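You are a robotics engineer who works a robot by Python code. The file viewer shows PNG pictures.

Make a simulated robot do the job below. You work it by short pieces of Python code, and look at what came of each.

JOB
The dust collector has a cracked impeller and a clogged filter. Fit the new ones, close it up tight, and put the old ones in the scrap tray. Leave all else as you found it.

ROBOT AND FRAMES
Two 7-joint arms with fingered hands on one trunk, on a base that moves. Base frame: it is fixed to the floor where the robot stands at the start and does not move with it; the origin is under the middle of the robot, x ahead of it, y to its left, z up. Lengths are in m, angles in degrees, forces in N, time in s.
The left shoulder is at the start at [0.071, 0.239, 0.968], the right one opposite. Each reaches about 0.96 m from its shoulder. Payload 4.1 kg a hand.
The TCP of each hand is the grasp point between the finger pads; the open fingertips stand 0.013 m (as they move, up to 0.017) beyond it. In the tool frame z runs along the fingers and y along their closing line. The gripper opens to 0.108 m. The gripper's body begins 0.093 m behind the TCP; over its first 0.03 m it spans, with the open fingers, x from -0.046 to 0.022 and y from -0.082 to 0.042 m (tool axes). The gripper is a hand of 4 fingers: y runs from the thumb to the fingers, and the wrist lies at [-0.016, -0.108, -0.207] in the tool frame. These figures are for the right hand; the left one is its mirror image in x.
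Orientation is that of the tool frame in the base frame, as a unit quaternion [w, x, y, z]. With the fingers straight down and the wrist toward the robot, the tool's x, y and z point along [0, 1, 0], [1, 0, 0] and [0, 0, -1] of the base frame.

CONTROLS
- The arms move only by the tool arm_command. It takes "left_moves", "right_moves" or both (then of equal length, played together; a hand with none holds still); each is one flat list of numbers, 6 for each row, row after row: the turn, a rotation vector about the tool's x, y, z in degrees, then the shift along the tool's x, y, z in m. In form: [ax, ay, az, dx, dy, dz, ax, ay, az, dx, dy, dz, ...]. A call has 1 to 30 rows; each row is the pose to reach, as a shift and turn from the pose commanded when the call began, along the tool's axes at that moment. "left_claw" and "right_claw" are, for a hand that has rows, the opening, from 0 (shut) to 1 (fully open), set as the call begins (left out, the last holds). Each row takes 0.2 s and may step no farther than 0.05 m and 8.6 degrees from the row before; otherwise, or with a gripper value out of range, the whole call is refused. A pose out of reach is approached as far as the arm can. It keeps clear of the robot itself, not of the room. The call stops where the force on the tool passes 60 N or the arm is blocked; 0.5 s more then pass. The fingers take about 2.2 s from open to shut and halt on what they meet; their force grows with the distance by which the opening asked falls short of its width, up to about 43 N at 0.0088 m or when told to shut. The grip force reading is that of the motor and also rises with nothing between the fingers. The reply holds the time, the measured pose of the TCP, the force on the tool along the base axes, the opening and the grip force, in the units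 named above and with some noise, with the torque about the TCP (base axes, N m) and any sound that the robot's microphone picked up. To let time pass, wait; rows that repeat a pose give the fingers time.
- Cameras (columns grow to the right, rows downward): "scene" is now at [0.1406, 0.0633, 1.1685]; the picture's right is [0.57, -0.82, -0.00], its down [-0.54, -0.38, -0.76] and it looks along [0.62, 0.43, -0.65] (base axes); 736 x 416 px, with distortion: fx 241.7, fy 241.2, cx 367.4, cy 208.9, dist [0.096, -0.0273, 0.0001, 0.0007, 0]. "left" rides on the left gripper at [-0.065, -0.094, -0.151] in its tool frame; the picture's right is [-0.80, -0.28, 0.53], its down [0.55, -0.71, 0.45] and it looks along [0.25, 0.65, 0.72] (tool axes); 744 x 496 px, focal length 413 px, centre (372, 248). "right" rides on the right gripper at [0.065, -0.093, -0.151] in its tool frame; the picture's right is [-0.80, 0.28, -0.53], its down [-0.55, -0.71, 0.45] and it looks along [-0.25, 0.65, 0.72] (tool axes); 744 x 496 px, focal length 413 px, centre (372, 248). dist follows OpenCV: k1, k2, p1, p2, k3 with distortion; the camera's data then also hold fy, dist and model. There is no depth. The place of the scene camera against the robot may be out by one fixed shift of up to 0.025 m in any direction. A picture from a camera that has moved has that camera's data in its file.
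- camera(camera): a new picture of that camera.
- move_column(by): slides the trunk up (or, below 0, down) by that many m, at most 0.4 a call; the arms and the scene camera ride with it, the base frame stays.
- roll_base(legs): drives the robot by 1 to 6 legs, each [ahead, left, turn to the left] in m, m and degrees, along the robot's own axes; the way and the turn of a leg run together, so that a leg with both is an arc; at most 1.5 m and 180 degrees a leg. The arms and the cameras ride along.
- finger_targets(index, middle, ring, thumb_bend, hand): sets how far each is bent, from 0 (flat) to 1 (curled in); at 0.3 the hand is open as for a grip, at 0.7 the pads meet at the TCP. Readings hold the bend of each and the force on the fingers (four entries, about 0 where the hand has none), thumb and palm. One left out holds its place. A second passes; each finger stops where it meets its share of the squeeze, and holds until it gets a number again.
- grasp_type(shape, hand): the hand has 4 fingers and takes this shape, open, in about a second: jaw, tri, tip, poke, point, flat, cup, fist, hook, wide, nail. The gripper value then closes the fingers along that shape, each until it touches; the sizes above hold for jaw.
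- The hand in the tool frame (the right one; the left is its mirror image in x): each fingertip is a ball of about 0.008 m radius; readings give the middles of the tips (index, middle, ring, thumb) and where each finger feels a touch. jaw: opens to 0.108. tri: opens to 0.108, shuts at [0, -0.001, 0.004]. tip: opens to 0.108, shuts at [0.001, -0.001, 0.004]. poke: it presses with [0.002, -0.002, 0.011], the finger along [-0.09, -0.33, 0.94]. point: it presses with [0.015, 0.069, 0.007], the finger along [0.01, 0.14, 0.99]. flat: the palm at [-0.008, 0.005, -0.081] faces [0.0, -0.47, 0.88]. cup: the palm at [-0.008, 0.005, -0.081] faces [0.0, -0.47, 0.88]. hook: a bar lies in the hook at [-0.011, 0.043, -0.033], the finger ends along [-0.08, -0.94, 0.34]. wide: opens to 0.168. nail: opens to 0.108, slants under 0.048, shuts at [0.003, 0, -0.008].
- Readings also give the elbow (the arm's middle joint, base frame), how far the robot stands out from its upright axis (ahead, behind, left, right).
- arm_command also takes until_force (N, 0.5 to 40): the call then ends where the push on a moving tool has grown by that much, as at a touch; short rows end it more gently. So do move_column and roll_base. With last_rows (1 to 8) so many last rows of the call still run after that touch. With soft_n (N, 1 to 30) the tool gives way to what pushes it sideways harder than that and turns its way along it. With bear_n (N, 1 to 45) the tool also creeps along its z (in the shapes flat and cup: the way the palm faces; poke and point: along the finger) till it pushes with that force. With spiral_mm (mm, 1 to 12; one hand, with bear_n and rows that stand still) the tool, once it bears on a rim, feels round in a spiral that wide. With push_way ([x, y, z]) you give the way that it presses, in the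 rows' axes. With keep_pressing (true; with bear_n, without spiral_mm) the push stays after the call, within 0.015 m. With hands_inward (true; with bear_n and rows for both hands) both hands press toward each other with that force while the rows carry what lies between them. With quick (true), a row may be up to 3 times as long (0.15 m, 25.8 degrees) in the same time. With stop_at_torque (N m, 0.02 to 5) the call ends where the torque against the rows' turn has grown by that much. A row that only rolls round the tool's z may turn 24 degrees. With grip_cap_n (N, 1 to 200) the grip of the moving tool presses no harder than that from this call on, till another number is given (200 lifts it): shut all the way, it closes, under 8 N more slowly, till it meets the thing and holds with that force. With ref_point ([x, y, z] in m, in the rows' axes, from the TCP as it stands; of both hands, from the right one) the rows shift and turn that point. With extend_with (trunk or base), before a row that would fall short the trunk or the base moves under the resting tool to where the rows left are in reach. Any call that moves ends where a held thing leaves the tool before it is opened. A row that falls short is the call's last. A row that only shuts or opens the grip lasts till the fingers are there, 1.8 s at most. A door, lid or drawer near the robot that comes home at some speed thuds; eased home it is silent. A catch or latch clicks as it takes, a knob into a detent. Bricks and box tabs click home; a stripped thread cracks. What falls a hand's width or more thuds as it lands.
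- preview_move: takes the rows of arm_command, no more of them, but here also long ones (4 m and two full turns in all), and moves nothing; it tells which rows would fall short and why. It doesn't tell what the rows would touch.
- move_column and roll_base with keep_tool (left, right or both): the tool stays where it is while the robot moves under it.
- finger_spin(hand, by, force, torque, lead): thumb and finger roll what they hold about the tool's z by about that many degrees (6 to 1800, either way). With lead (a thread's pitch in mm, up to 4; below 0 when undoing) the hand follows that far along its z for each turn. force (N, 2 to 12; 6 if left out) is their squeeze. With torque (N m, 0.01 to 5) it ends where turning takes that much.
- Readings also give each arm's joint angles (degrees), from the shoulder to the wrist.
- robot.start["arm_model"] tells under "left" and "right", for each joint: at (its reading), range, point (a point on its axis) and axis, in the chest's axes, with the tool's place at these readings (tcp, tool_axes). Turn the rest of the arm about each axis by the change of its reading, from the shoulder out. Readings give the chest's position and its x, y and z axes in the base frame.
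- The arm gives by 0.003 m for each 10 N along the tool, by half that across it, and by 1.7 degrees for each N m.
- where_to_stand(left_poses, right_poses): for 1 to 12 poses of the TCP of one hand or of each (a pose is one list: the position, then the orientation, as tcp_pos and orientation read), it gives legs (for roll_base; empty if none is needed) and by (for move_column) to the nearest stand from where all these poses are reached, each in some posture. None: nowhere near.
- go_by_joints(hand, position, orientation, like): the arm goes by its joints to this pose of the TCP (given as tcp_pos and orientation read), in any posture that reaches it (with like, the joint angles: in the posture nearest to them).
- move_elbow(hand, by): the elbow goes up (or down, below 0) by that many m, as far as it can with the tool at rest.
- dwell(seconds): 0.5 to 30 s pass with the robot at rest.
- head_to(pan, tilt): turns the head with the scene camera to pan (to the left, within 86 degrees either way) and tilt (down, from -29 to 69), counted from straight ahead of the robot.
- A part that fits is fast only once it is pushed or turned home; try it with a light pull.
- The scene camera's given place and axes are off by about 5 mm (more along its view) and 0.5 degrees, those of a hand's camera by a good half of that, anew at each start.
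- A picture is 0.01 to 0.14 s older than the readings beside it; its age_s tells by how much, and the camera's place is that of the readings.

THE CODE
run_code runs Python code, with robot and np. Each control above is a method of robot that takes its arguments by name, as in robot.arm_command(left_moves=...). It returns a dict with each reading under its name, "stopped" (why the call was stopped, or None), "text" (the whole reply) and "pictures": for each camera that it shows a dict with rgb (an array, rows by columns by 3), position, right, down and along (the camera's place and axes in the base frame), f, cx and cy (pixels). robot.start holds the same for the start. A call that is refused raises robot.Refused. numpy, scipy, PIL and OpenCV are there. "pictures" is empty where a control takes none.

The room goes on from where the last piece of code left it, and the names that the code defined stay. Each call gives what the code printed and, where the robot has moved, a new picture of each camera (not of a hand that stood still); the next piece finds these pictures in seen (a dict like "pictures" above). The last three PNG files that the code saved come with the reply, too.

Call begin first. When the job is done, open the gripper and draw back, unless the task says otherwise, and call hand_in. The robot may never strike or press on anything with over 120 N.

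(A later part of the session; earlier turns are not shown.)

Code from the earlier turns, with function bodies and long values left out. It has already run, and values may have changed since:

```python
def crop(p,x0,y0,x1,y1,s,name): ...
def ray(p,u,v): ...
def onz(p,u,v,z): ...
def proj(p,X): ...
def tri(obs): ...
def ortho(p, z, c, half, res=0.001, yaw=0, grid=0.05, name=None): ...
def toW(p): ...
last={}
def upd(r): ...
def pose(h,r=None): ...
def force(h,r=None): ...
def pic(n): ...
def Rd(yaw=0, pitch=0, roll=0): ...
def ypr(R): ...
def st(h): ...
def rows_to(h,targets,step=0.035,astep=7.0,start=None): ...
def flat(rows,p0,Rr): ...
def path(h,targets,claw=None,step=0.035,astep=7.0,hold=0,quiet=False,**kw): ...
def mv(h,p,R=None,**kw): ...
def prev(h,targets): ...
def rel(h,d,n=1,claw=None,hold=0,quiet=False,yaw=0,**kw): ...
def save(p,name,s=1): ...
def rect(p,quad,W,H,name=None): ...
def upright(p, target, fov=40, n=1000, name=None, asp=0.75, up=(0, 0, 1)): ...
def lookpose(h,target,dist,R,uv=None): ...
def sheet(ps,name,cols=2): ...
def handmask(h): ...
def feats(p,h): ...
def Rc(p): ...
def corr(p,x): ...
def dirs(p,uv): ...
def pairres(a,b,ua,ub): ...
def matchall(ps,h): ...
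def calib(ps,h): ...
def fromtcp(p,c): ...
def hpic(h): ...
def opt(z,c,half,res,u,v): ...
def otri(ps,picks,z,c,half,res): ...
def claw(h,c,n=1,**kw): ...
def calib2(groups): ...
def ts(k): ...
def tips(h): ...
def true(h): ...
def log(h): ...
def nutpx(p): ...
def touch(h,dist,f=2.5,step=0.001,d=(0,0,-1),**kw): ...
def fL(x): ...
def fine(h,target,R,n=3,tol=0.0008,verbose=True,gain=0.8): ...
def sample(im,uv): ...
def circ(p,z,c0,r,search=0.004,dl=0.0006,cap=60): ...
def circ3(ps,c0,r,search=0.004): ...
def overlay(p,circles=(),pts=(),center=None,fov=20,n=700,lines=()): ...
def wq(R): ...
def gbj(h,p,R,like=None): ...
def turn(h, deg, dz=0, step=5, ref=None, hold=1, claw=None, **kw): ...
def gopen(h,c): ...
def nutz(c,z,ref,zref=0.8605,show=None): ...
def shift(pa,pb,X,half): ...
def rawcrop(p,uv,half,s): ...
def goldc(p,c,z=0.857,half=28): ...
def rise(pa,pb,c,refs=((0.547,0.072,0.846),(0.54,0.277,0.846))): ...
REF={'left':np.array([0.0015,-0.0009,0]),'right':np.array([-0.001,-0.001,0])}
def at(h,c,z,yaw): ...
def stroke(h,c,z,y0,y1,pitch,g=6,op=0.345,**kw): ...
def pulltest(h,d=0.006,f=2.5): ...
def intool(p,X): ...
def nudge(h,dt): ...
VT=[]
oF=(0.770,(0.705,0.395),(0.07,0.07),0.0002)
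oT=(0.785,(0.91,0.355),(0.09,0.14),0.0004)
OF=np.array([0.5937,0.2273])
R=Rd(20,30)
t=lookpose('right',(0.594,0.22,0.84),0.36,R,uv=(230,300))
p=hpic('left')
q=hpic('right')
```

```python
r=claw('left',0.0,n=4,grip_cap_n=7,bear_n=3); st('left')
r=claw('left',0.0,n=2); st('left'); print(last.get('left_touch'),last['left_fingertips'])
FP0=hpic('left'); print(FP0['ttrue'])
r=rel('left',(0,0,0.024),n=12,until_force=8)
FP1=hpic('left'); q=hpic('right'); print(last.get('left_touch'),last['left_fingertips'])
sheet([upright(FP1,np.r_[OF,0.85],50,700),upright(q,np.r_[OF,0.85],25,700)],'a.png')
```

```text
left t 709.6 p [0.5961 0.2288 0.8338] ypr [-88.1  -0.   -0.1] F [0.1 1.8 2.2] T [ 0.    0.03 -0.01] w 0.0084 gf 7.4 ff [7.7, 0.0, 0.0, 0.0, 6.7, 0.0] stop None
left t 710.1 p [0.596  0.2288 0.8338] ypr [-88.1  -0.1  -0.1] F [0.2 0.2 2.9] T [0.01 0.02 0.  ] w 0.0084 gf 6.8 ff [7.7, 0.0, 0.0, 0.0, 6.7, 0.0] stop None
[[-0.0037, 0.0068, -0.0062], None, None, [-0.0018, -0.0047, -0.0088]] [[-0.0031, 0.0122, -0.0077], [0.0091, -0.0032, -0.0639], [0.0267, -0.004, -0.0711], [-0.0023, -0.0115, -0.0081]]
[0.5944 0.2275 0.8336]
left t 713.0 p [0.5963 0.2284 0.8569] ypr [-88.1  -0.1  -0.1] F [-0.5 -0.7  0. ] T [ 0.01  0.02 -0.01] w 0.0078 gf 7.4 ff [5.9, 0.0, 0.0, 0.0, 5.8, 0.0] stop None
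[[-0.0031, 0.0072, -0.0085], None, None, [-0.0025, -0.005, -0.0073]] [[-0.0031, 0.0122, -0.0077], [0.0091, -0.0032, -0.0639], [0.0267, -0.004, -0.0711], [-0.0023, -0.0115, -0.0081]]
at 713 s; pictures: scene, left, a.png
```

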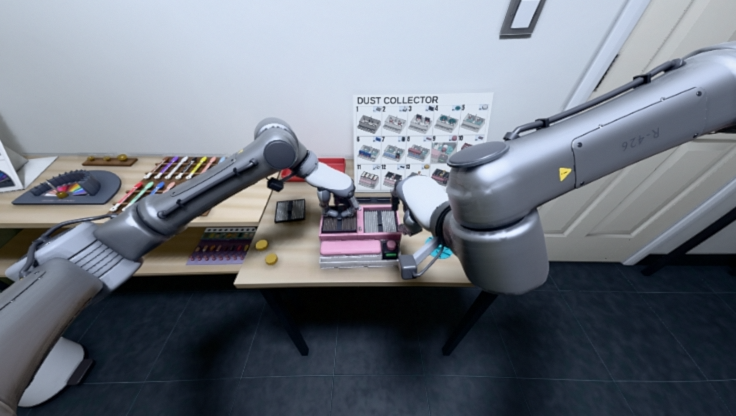

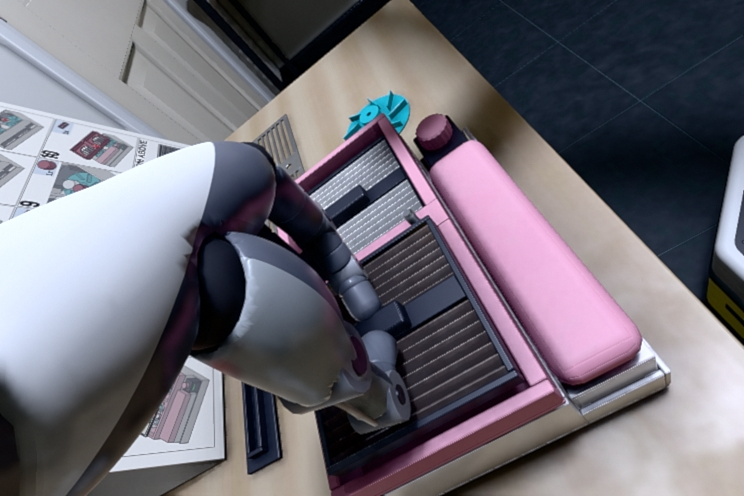

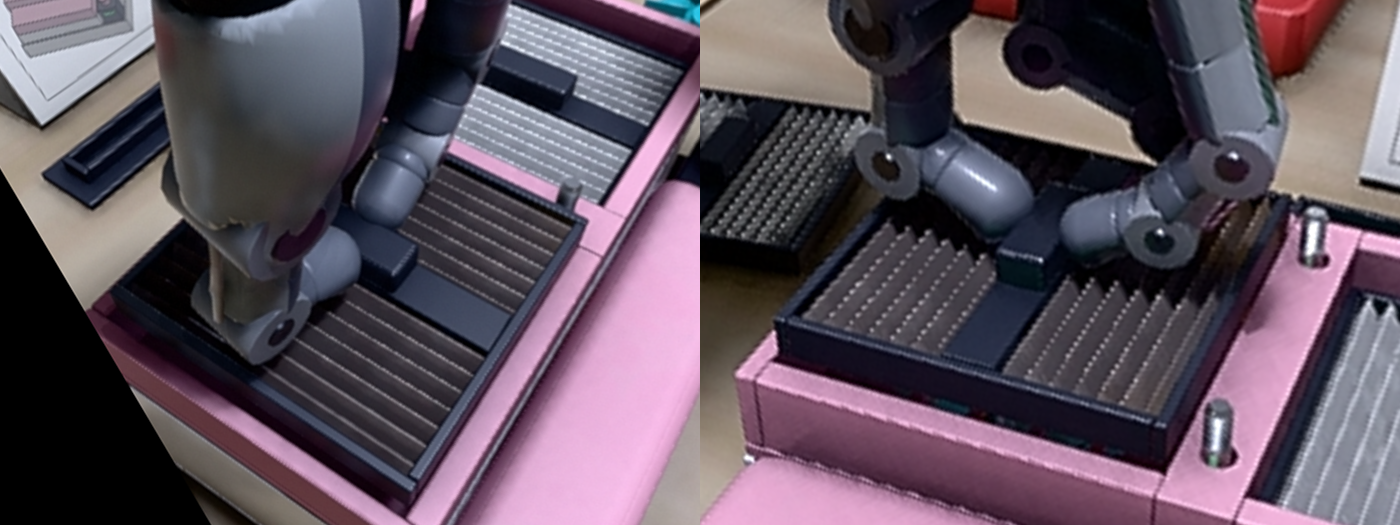

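```python
path('left',[((0.595,0.228,0.89),Rd(-88)),((0.68,0.38,0.89),Rd(-45)),((0.82,0.405,0.87),Rd(1)),((0.904,0.403,0.85),Rd(1)),((0.904,0.403,0.81),Rd(1))],step=0.012,astep=3,hold=2)
p=hpic('left'); print(p['ttrue'],last['left_joint angles'])
sheet([ortho(p,0.786,(0.905,0.355),(0.09,0.14),0.0004,grid=0.02),ortho(p,p['ttrue'][2],(0.905,0.355),(0.09,0.14),0.0004,grid=0.02)],'a.png')
```

```text
left t 724.4 p [0.9041 0.4026 0.8107] ypr [1.1 0.3 0.4] F [-0.3 -0.4 -0.1] T [0.01 0.03 0.02] w 0.0084 gf 6.8 ff [5.7, 0.1, 0.0, 0.0, 5.4, 0.0] stop None
[0.9035 0.4038 0.8106] [66.2, 23.4, -43.3, 38.0, 41.5, -54.0, 26.4]
at 724 s; pictures: scene, left, a.png
```

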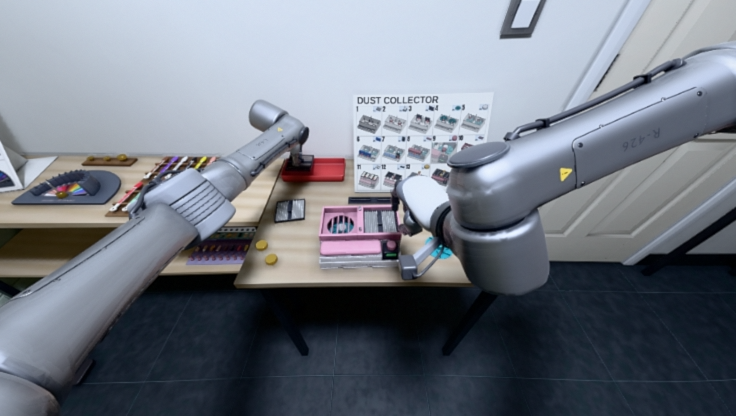

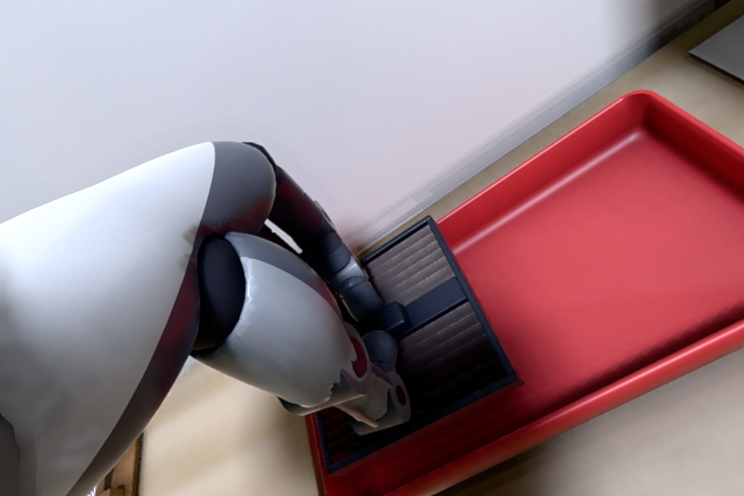

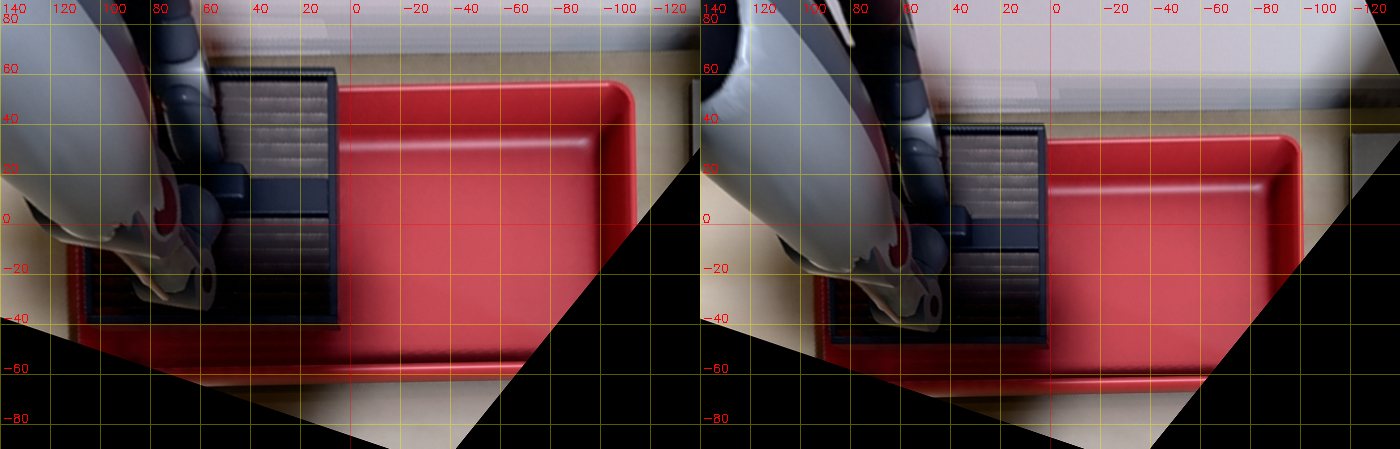

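```python
rel('left',(0.002,0.002,-0.014),n=4,hold=1)
touch('left',0.030,2.0)
p=hpic('left'); print(p['ttrue'])
if p['ttrue'][2]<0.779:
    claw('left',0.16,grip_cap_n=200); st('left')
    rel('left',(0,0,0.05),n=8)
    mv('left',(0.84,0.42,0.90),Rd(-5))
    p=hpic('left')
    ortho(p,0.772,(0.905,0.355),(0.09,0.14),0.0004,grid=0.02,name='a.png')
```

```text
left t 725.9 p [0.9066 0.4051 0.7973] ypr [1.1 0.4 0.2] F [ 0.1  1.  -1.1] T [-0.   -0.01 -0.01] w 0.0084 gf 7.1 ff [5.8, 0.0, 0.0, 0.1, 5.8, 0.1] stop None
left t 731.2 p [0.9064 0.405  0.7754] ypr [1.2 0.2 0.4] F [-0.2  0.4  0.4] T [-0.02 -0.02  0.01] w 0.009 gf 7.3 ff [5.9, 0.0, 0.1, 0.0, 6.0, 0.0] stop stopped in row 24 (left hand): the force on the tool changed by as much as was asked; the commanded pose now lies on the row's line, as far along as the tool got
[0.9059 0.4046 0.775 ]
left t 732.6 p [0.9066 0.4048 0.7753] ypr [1.2 0.3 0.3] F [-0.5 -0.7  1.2] T [ 0.   -0.02  0.  ] w 0.0173 gf 0.1 ff [0.3, 0.0, 0.0, 0.0, 0.0, 0.1] stop None
left t 734.5 p [0.9049 0.4051 0.8245] ypr [1.1 0.3 0.4] F [-1.2 -0.1  0. ] T [-0.02  0.02 -0.01] w 0.0184 gf 0.1 ff [0.0, 0.0, 0.0, 0.0, 0.0, 0.0] stop None
left t 736.3 p [0.841  0.4206 0.9012] ypr [-5.  -0.4 -0.3] F [ 0.2 -0.1 -0.2] T [-0.03  0.05 -0.04] w 0.0187 gf 0.1 ff [0.1, 0.1, 0.0, 0.0, 0.0, 0.1] stop None
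at 736 s; pictures: scene, left, a.png
```

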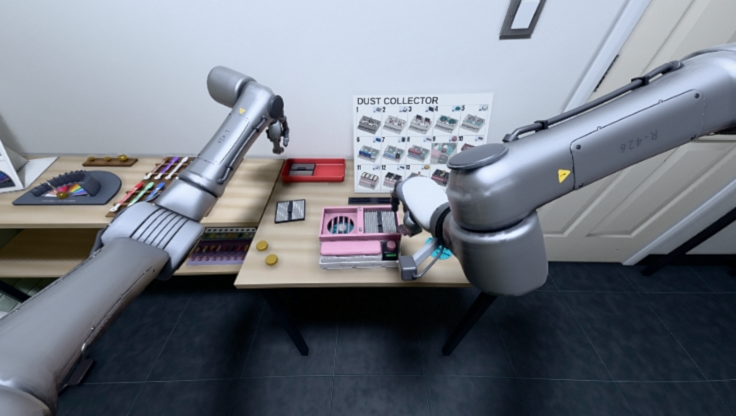

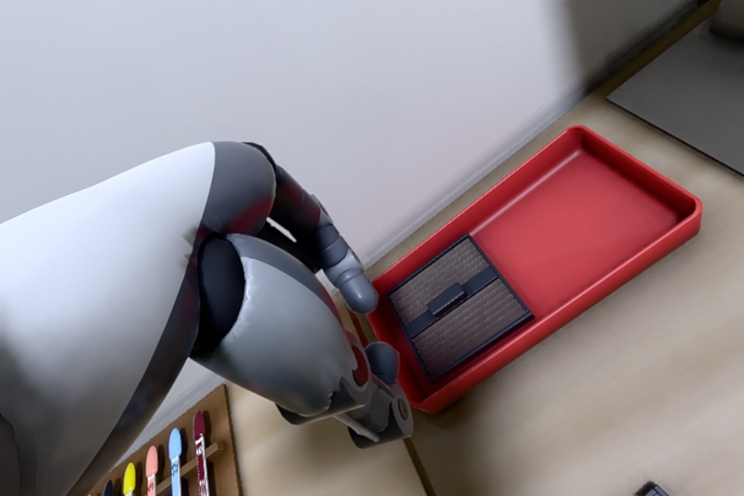

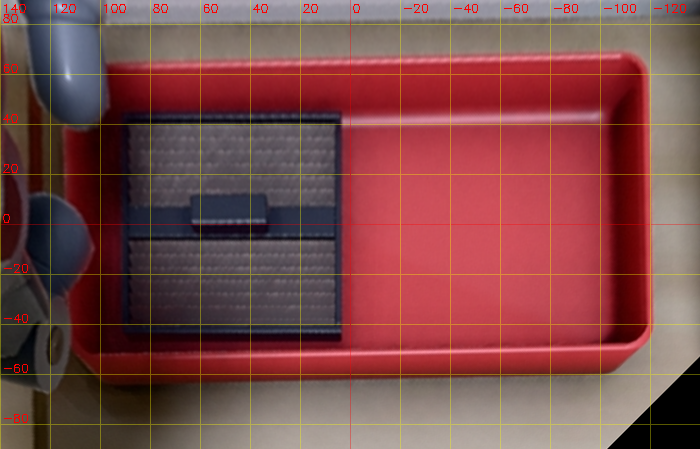

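```python
mv('right',(0.53,-0.05,0.98),Rd(10,10))
mv('left',(0.70,0.38,0.95),Rd(-30))
VD=[]
for tg,y,pt,d,uv_ in [((0.594,0.227,0.83),-40,-25,0.24,(560,290)),((0.59,0.25,0.82),-75,15,0.27,(560,270)),((0.58,0.22,0.82),-10,15,0.28,(560,270))]:
    R=Rd(y,pt); t=lookpose('left',tg,d,R,uv_); print(t)
    mv('left',t,R,hold=3); VD.append(hpic('left'))
sheet(VD,'a.png')
ortho(VD[0],0.80,(0.594,0.227),(0.07,0.07),0.00015,grid=0,name='b.png');
```

```text
right t 738.4 p [ 0.5289 -0.049   0.9807] ypr [ 9.8 10.3  0.2] F [-0.3 -0.6  0.2] T [-0.01 -0.01 -0.01] w 0.0279 gf 0.1 ff [0.1, 0.0, 0.0, 0.0, 0.1, 0.1] stop None
left t 739.9 p [0.6986 0.3783 0.9493] ypr [-29.8   0.6   0.4] F [-0.8  0.2 -0.4] T [0.01 0.03 0.02] w 0.0187 gf 0.0 ff [0.1, 0.2, 0.1, 0.0, 0.0, 0.0] stop None
[0.6647 0.2712 0.894 ]
left t 742.1 p [0.6655 0.271  0.8946] ypr [-40.  -25.3  -0.3] F [-0.2 -0.   1.2] T [ 0.01 -0.01 -0.01] w 0.0187 gf 0.1 ff [0.0, 0.0, 0.1, 0.0, 0.0, 0.0] stop None
[0.6622 0.3186 0.9022]
left t 744.3 p [0.6626 0.3198 0.9011] ypr [-74.7  15.3  -0.3] F [-0.2 -0.1  0.2] T [-0.01  0.    0.02] w 0.0187 gf 0.0 ff [0.0, 0.1, 0.0, 0.0, 0.0, 0.1] stop None
[0.542  0.3163 0.9097]
left t 747.0 p [0.5415 0.3169 0.9122] ypr [-10.2  15.4  -0. ] F [-0.3 -0.1  0.1] T [-0.01 -0.02 -0.01] w 0.0187 gf 0.1 ff [0.0, 0.0, 0.1, 0.1, 0.1, 0.0] stop None
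at 747 s; pictures: scene, right, left, a.png, b.png
```

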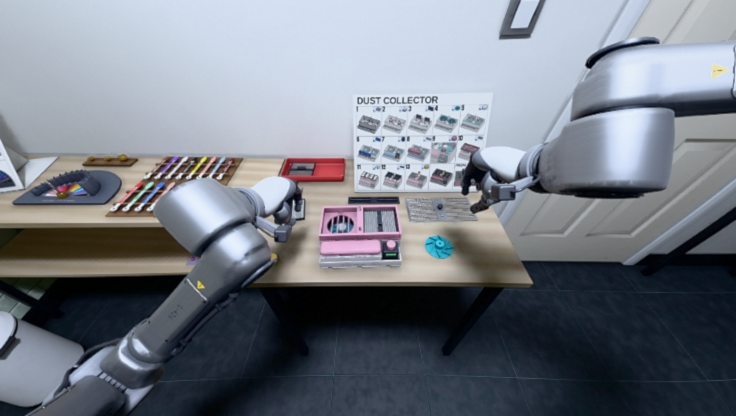

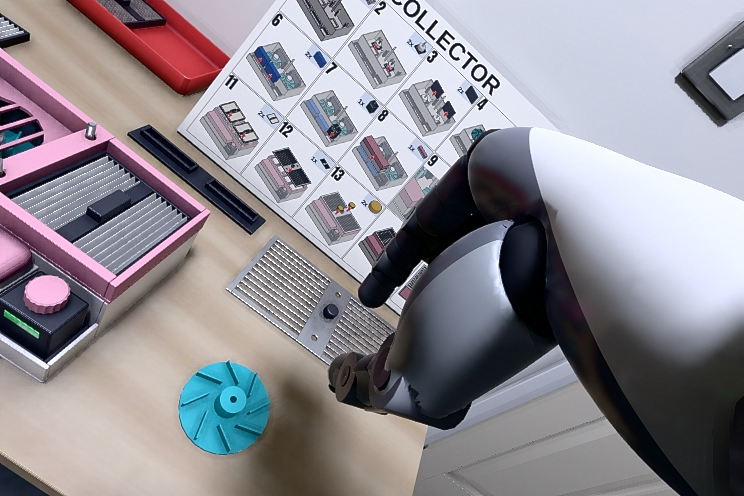

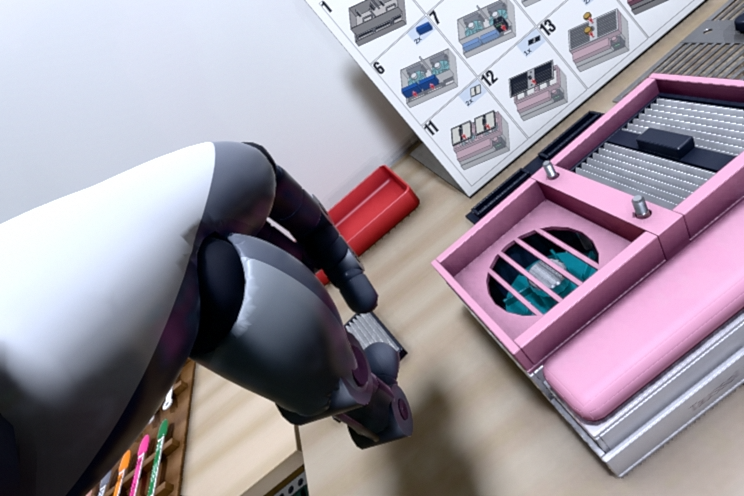

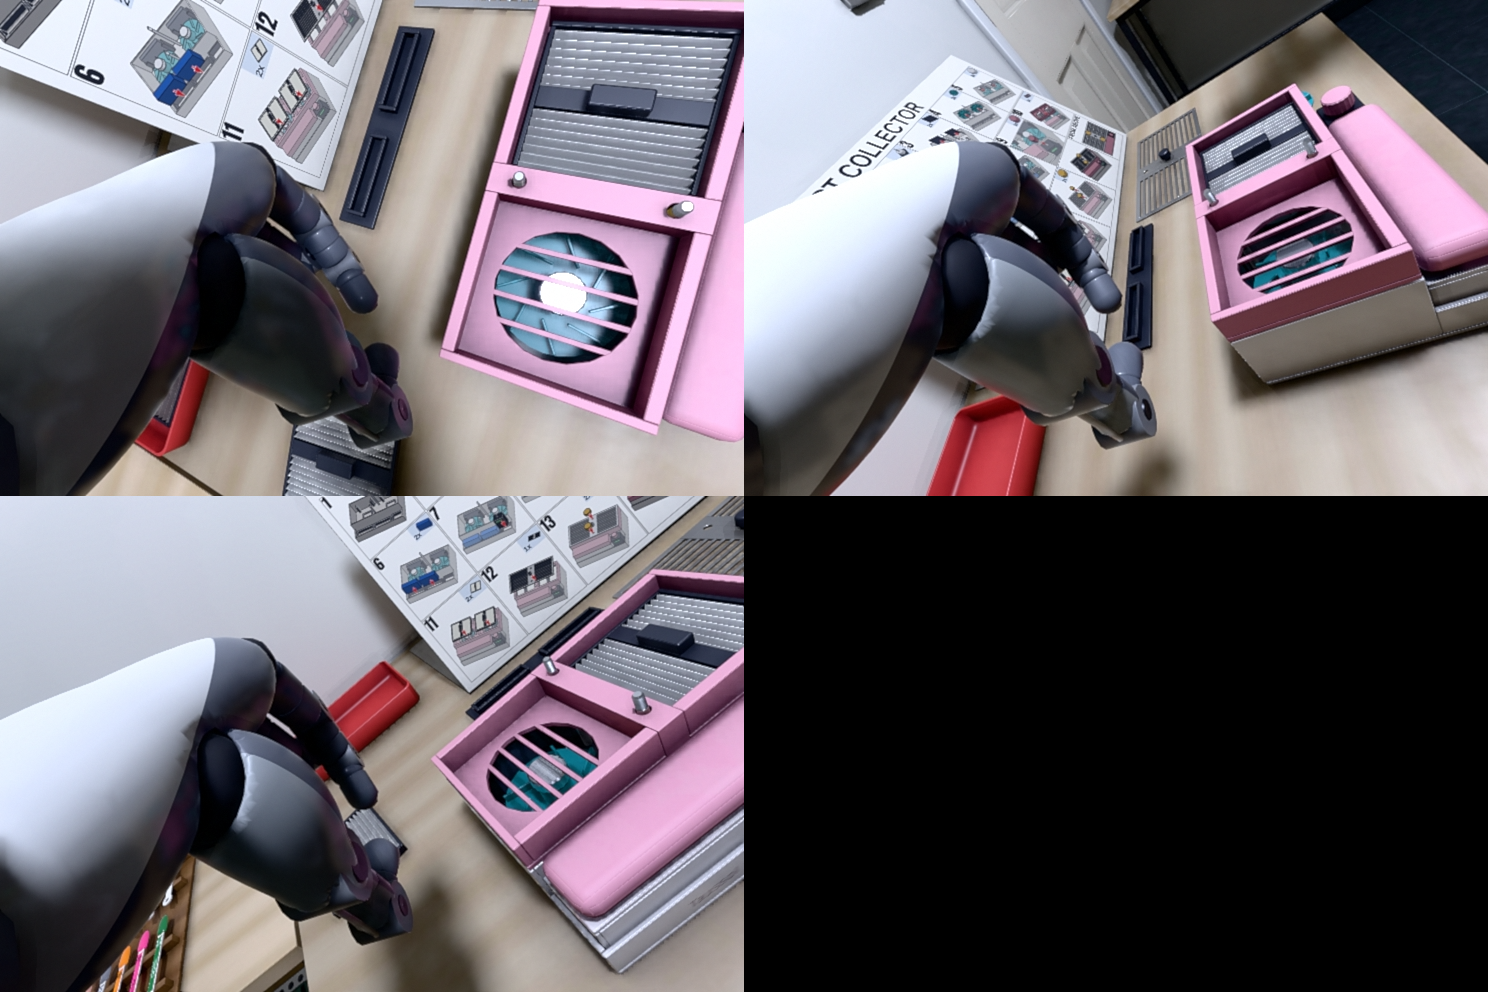

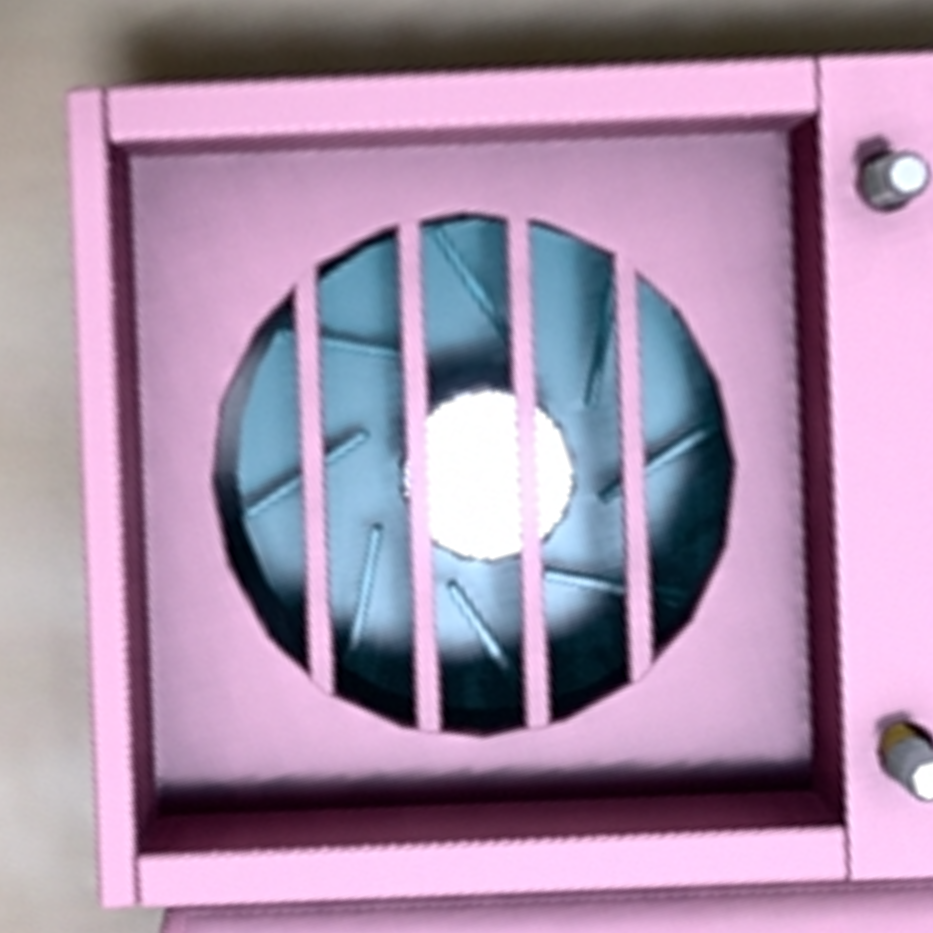

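```python
NF=np.array([0.7028,0.3985])
mv('left',(0.66,0.38,0.93),Rd(-50),claw=0.2)
mv('left',*at('left',NF,0.83,-80))
claw('left',0.2)
p=fine('left',*at('left',NF,0.79,-80),n=2)
print(last['left_grip_width'])
ortho(p,0.769,NF,(0.06,0.06),0.00013,yaw=10,grid=0.01,name='a.png');
```

```text
left t 749.0 p [0.6601 0.3801 0.9267] ypr [-50.4  -0.7   0. ] F [-0.4  0.5  1.4] T [0.01 0.04 0.02] w 0.0225 gf 0.1 ff [0.0, 0.1, 0.1, 0.0, 0.1, 0.1] stop None
left t 750.4 p [0.7039 0.3984 0.8308] ypr [-79.9   0.5  -0.3] F [-0.3 -0.3 -0.4] T [ 0.01 -0.01 -0.03] w 0.0224 gf 0.1 ff [0.0, 0.0, 0.1, 0.0, 0.1, 0.0] stop None
left true [0.7048 0.3974 0.7883] err mm [-0.5  1.3  1.7] ypr [-80.5  -0.1   0.2] F [0.4 0.1 0.3] it 2
0.0224
at 753 s; pictures: scene, left, a.png
```

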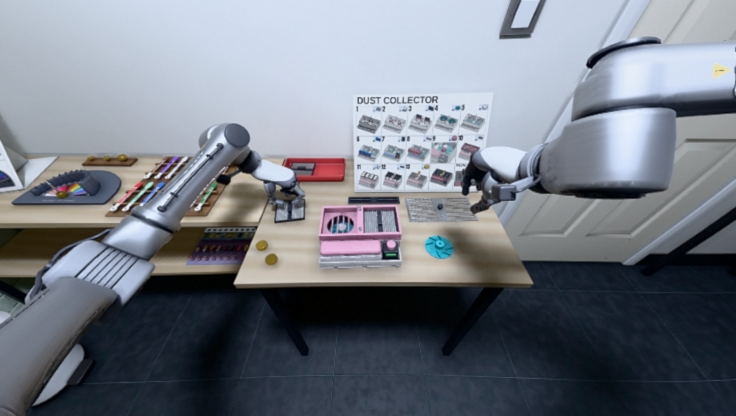

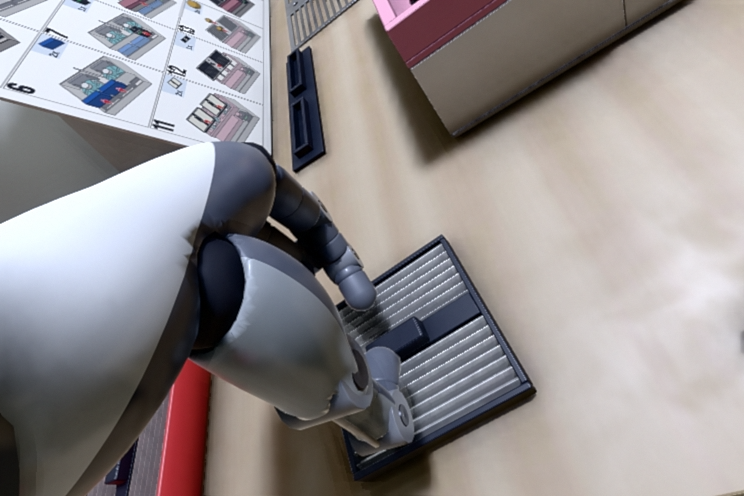

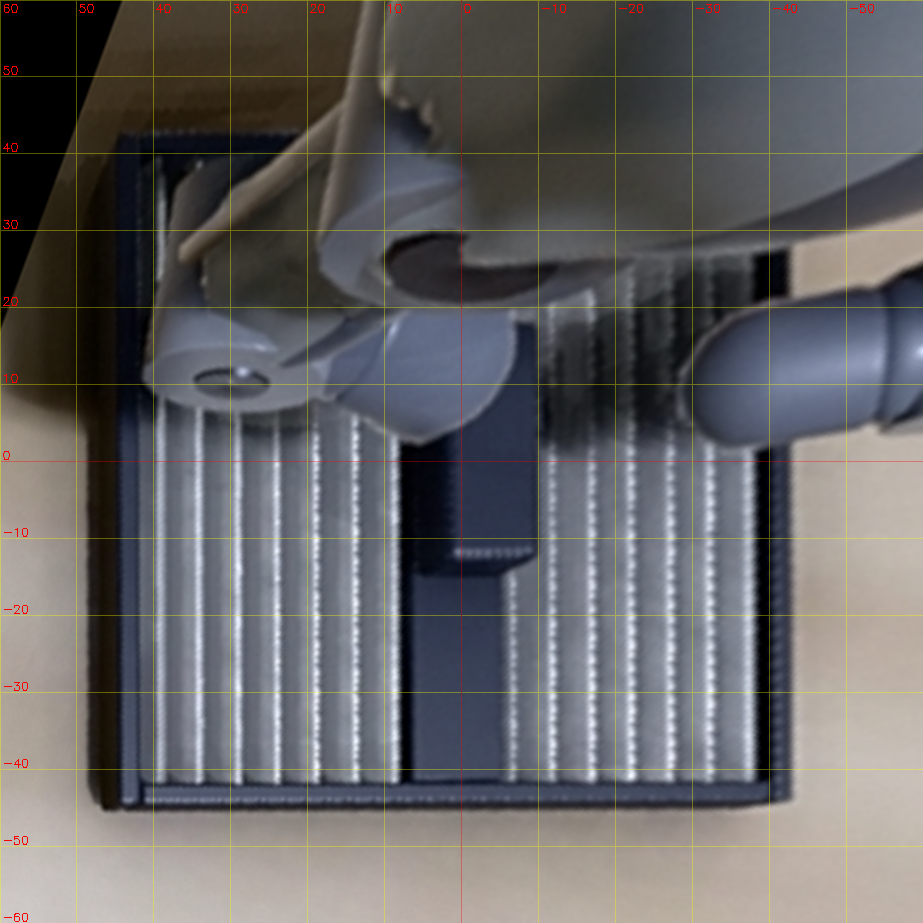

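```python
rel('left',(-0.0013,0.0018,-0.008),n=2,hold=1)
touch('left',0.018,2.5)
p=hpic('left'); print(p['ttrue'])
r=claw('left',0.0,n=4,grip_cap_n=7,bear_n=3); st('left')
r=claw('left',0.0,n=2); print(last.get('left_touch'),last['left_fingertips'])
NP0=hpic('left'); print(NP0['ttrue'])
r=rel('left',(0,0,0.024),n=8)
NP1=hpic('left')
def toolortho(p,z,half,res,name=None,grid=0.01,c=(0,0),yaw=0):
    # top view in a frame that rides with the tool: up = tool y, left = tool x; z = height above the TCP
    M=np.array([[0,1,0],[1,0,0],[0,0,-1.]])@p['Rtrue'].T
    q=dict(p); q['position']=M@(p['position']-p['ttrue'])
    for k in ('right','down','along'): q[k]=M@p[k]
    return ortho(q,z,c,half,res,yaw=yaw,grid=grid,name=name)
sheet([toolortho(x,0.0,0.06,0.00018) for x in (FP0,FP1,NP0,NP1)],'a.png')
```

```text
left t 754.1 p [0.7053 0.4007 0.7834] ypr [-80.6  -0.2   0.2] F [-0.7 -0.6  0.2] T [-0.02 -0.    0.04] w 0.0224 gf 0.0 ff [0.0, 0.1, 0.0, 0.0, 0.1, 0.0] stop None
left t 757.6 p [0.7038 0.3992 0.7708] ypr [-80.6  -0.1   0.1] F [-1.1 -0.4  1.8] T [-0.03 -0.02  0.  ] w 0.0212 gf 0.0 ff [2.2, 0.0, 0.0, 0.0, 0.1, 0.0] stop stopped in row 15 (left hand): the force on the tool changed by as much as was asked; the commanded pose now lies on the row's line, as far along as the tool got
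[0.7033 0.3994 0.7723]
left t 759.6 p [0.7031 0.4005 0.7707] ypr [-80.6  -0.    0.3] F [-0.6  0.6  3.2] T [-0.04  0.03  0.05] w 0.0096 gf 7.2 ff [8.0, 0.0, 0.0, 0.1, 5.8, 0.0] stop None
[[-0.0041, 0.0053, -0.0058], None, None, [-0.001, -0.0071, -0.0092]] [[-0.0031, 0.0113, -0.0079], [0.009, -0.0011, -0.0634], [0.0272, -0.0035, -0.0718], [-0.0008, -0.0135, -0.0083]]
[0.7033 0.4001 0.7693]
left t 762.6 p [0.705  0.4007 0.7947] ypr [-80.6  -0.    0.3] F [ 0.1 -0.   0.6] T [ 0.    0.01 -0.02] w 0.0089 gf 7.1 ff [5.5, 0.1, 0.0, 0.0, 5.2, 0.1] stop None
at 763 s; pictures: scene, left, a.png
```

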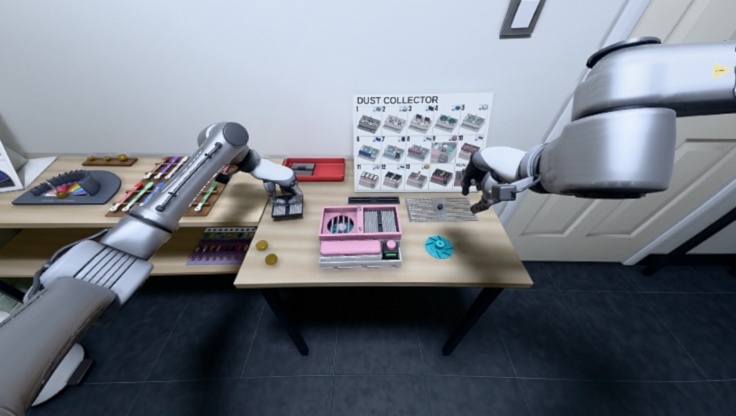

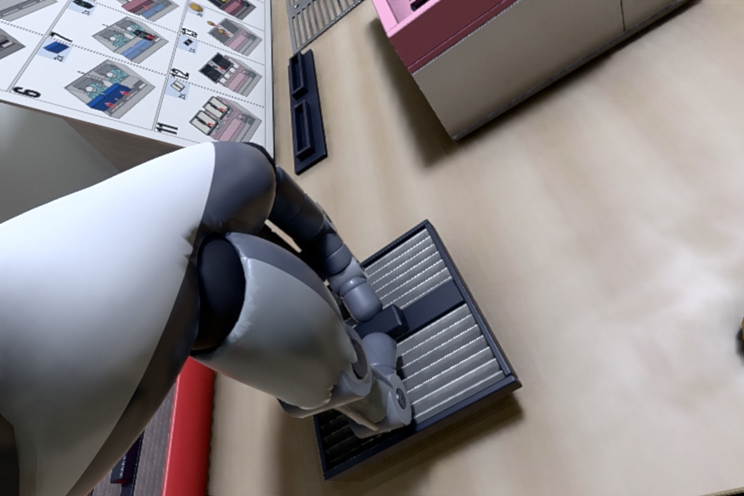

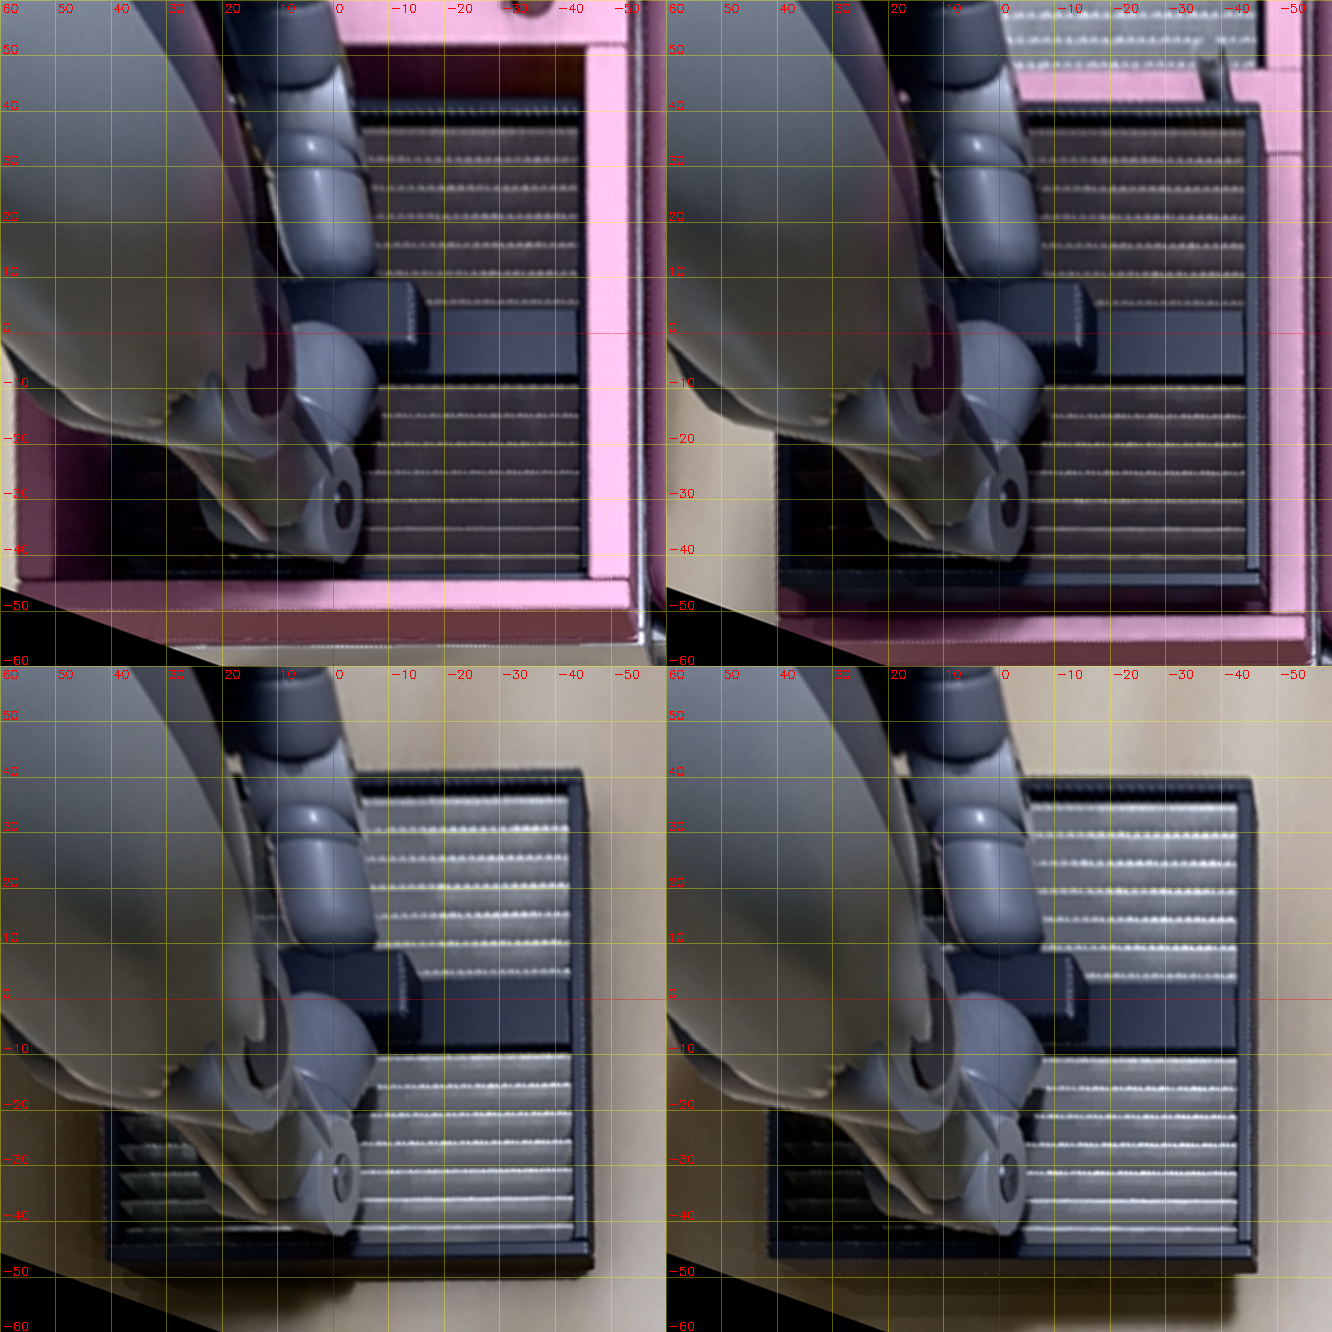

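```python
print(FP1['ttrue'],ypr(FP1['Rtrue']))
path('left',[((0.704,0.40,0.88),Rd(-80.6)),((0.594,0.226,0.88),Rd(-88))],step=0.012,astep=3)
p=fine('left',(0.594,0.226,0.857),Rd(-88),n=3)
def both(a,b,z,half=0.07,res=0.0002): return np.hstack([toolortho(a,z,half,res),toolortho(b,z,half,res)])
save(both(FP1,p,-0.0135),'a.png')
```

```text
[0.595  0.2259 0.856 ] [-87.9717   0.0261  -0.1341]
left t 769.0 p [0.5938 0.2256 0.8773] ypr [-87.5  -0.   -0.1] F [-0.1  0.  -0.4] T [-0.01  0.   -0.01] w 0.009 gf 7.3 ff [5.5, 0.0, 0.0, 0.0, 5.4, 0.0] stop None
left true [0.5933 0.2261 0.8566] err mm [ 0.7 -0.1  0.4] ypr [-88.4  -0.    0.1] F [ 0.1  0.3 -0.3] it 1
at 770 s; pictures: scene, left, a.png
```

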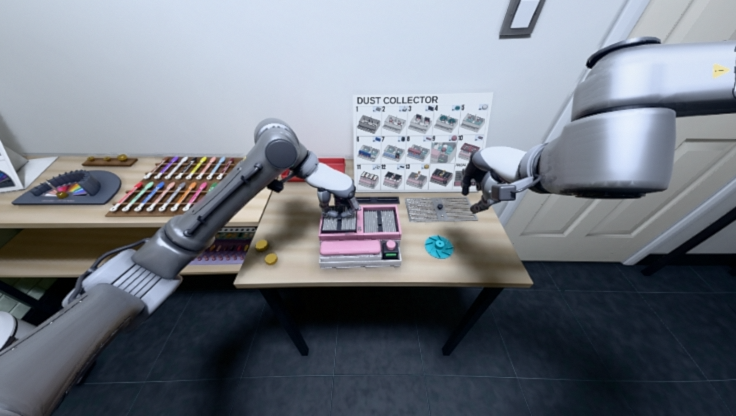

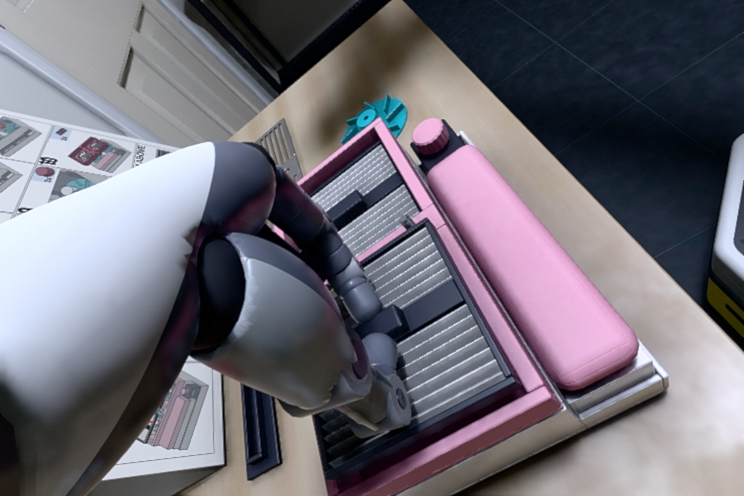

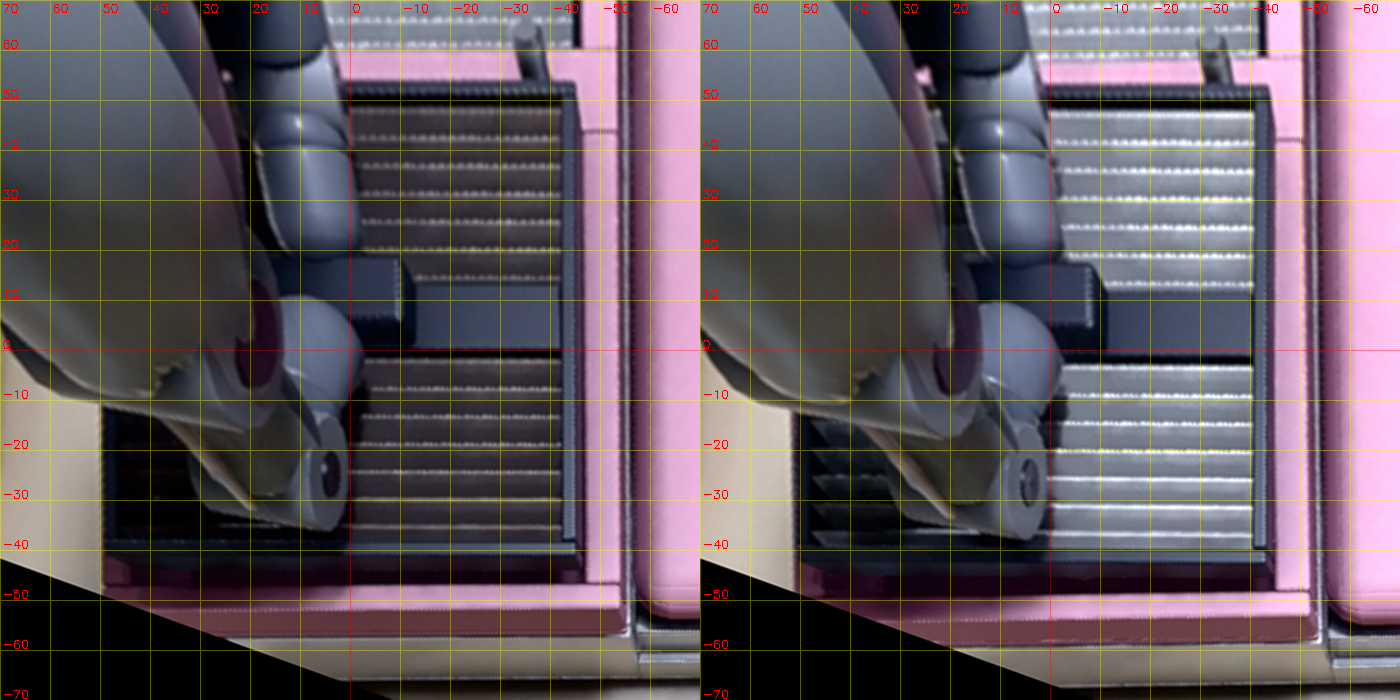

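```python
r=rel('left',(0.0005,-0.0005,-0.027),n=27,until_force=2.5)
p=hpic('left'); print(p['ttrue'])
save(both(FP0,p,0.009),'a.png')
```

```text
left t 771.7 p [0.5938 0.2262 0.8544] ypr [-88.4  -0.1   0.1] F [-0.4 -0.2  0.7] T [-0.04 -0.    0.03] w 0.0089 gf 6.8 ff [6.9, 0.0, 0.1, 0.0, 5.6, 0.1] stop stopped in row 5 (left hand): the force on the tool changed by as much as was asked; the commanded pose now lies on the row's line, as far along as the tool got
[0.5939 0.2257 0.8533]
at 772 s; pictures: scene, a.png
```

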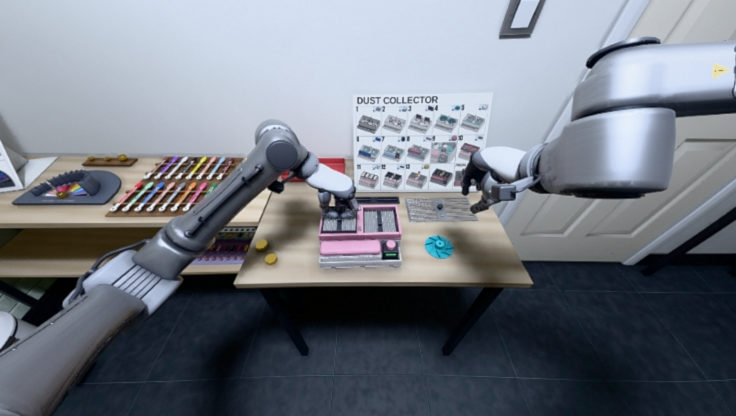

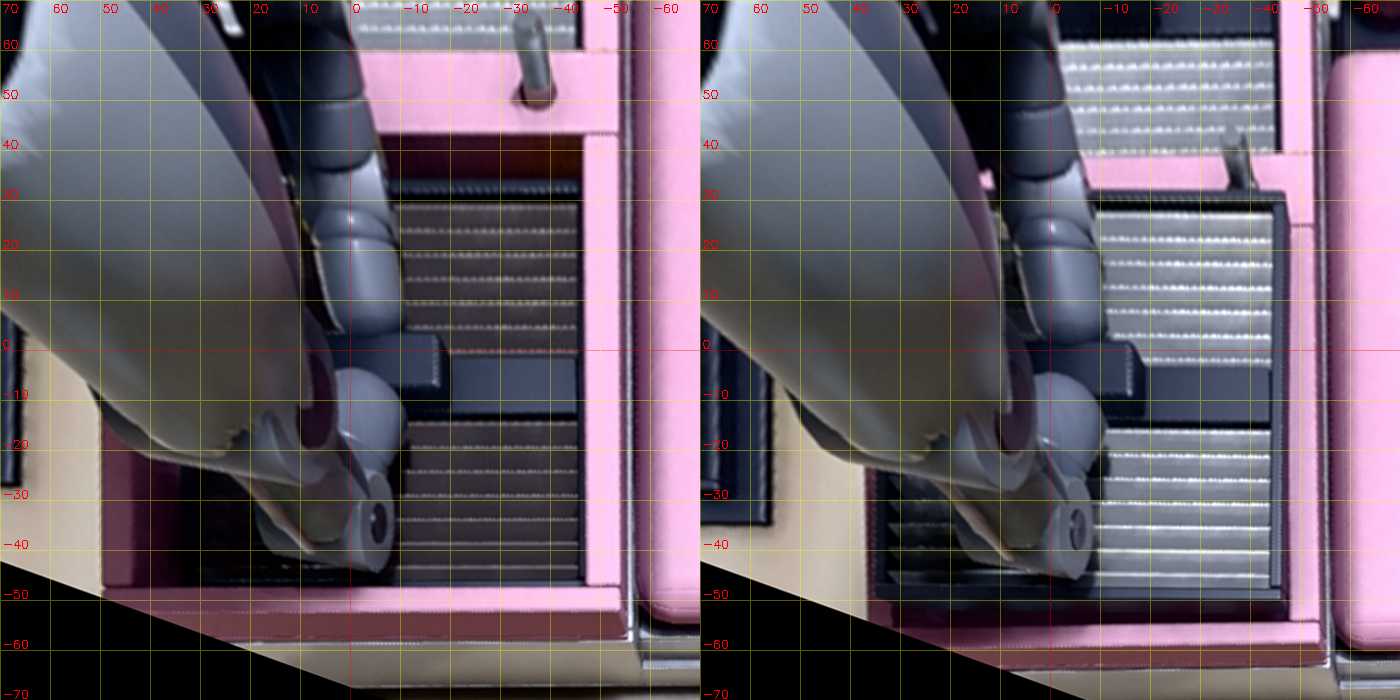

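```python
R=Rd(20,20); t=lookpose('right',(0.594,0.2,0.845),0.33,R,uv=(200,280)); print(t); mv('right',t,R)
p=hpic('left'); q=hpic('right')
toolortho(p,-0.0095,0.06,0.00012,name='a.png')
upright(q,(0.594,0.215,0.845),26,1000,'b.png');
```

```text
[0.5275 0.0944 0.9631]
right t 773.2 p [0.5281 0.0958 0.9612] ypr [19.8 19.7 -0.1] F [-0.1  0.   0.2] T [ 0.01 -0.04  0.  ] w 0.0279 gf 0.0 ff [0.1, 0.1, 0.1, 0.0, 0.0, 0.0] stop None
at 773 s; pictures: scene, right, a.png, b.png
```

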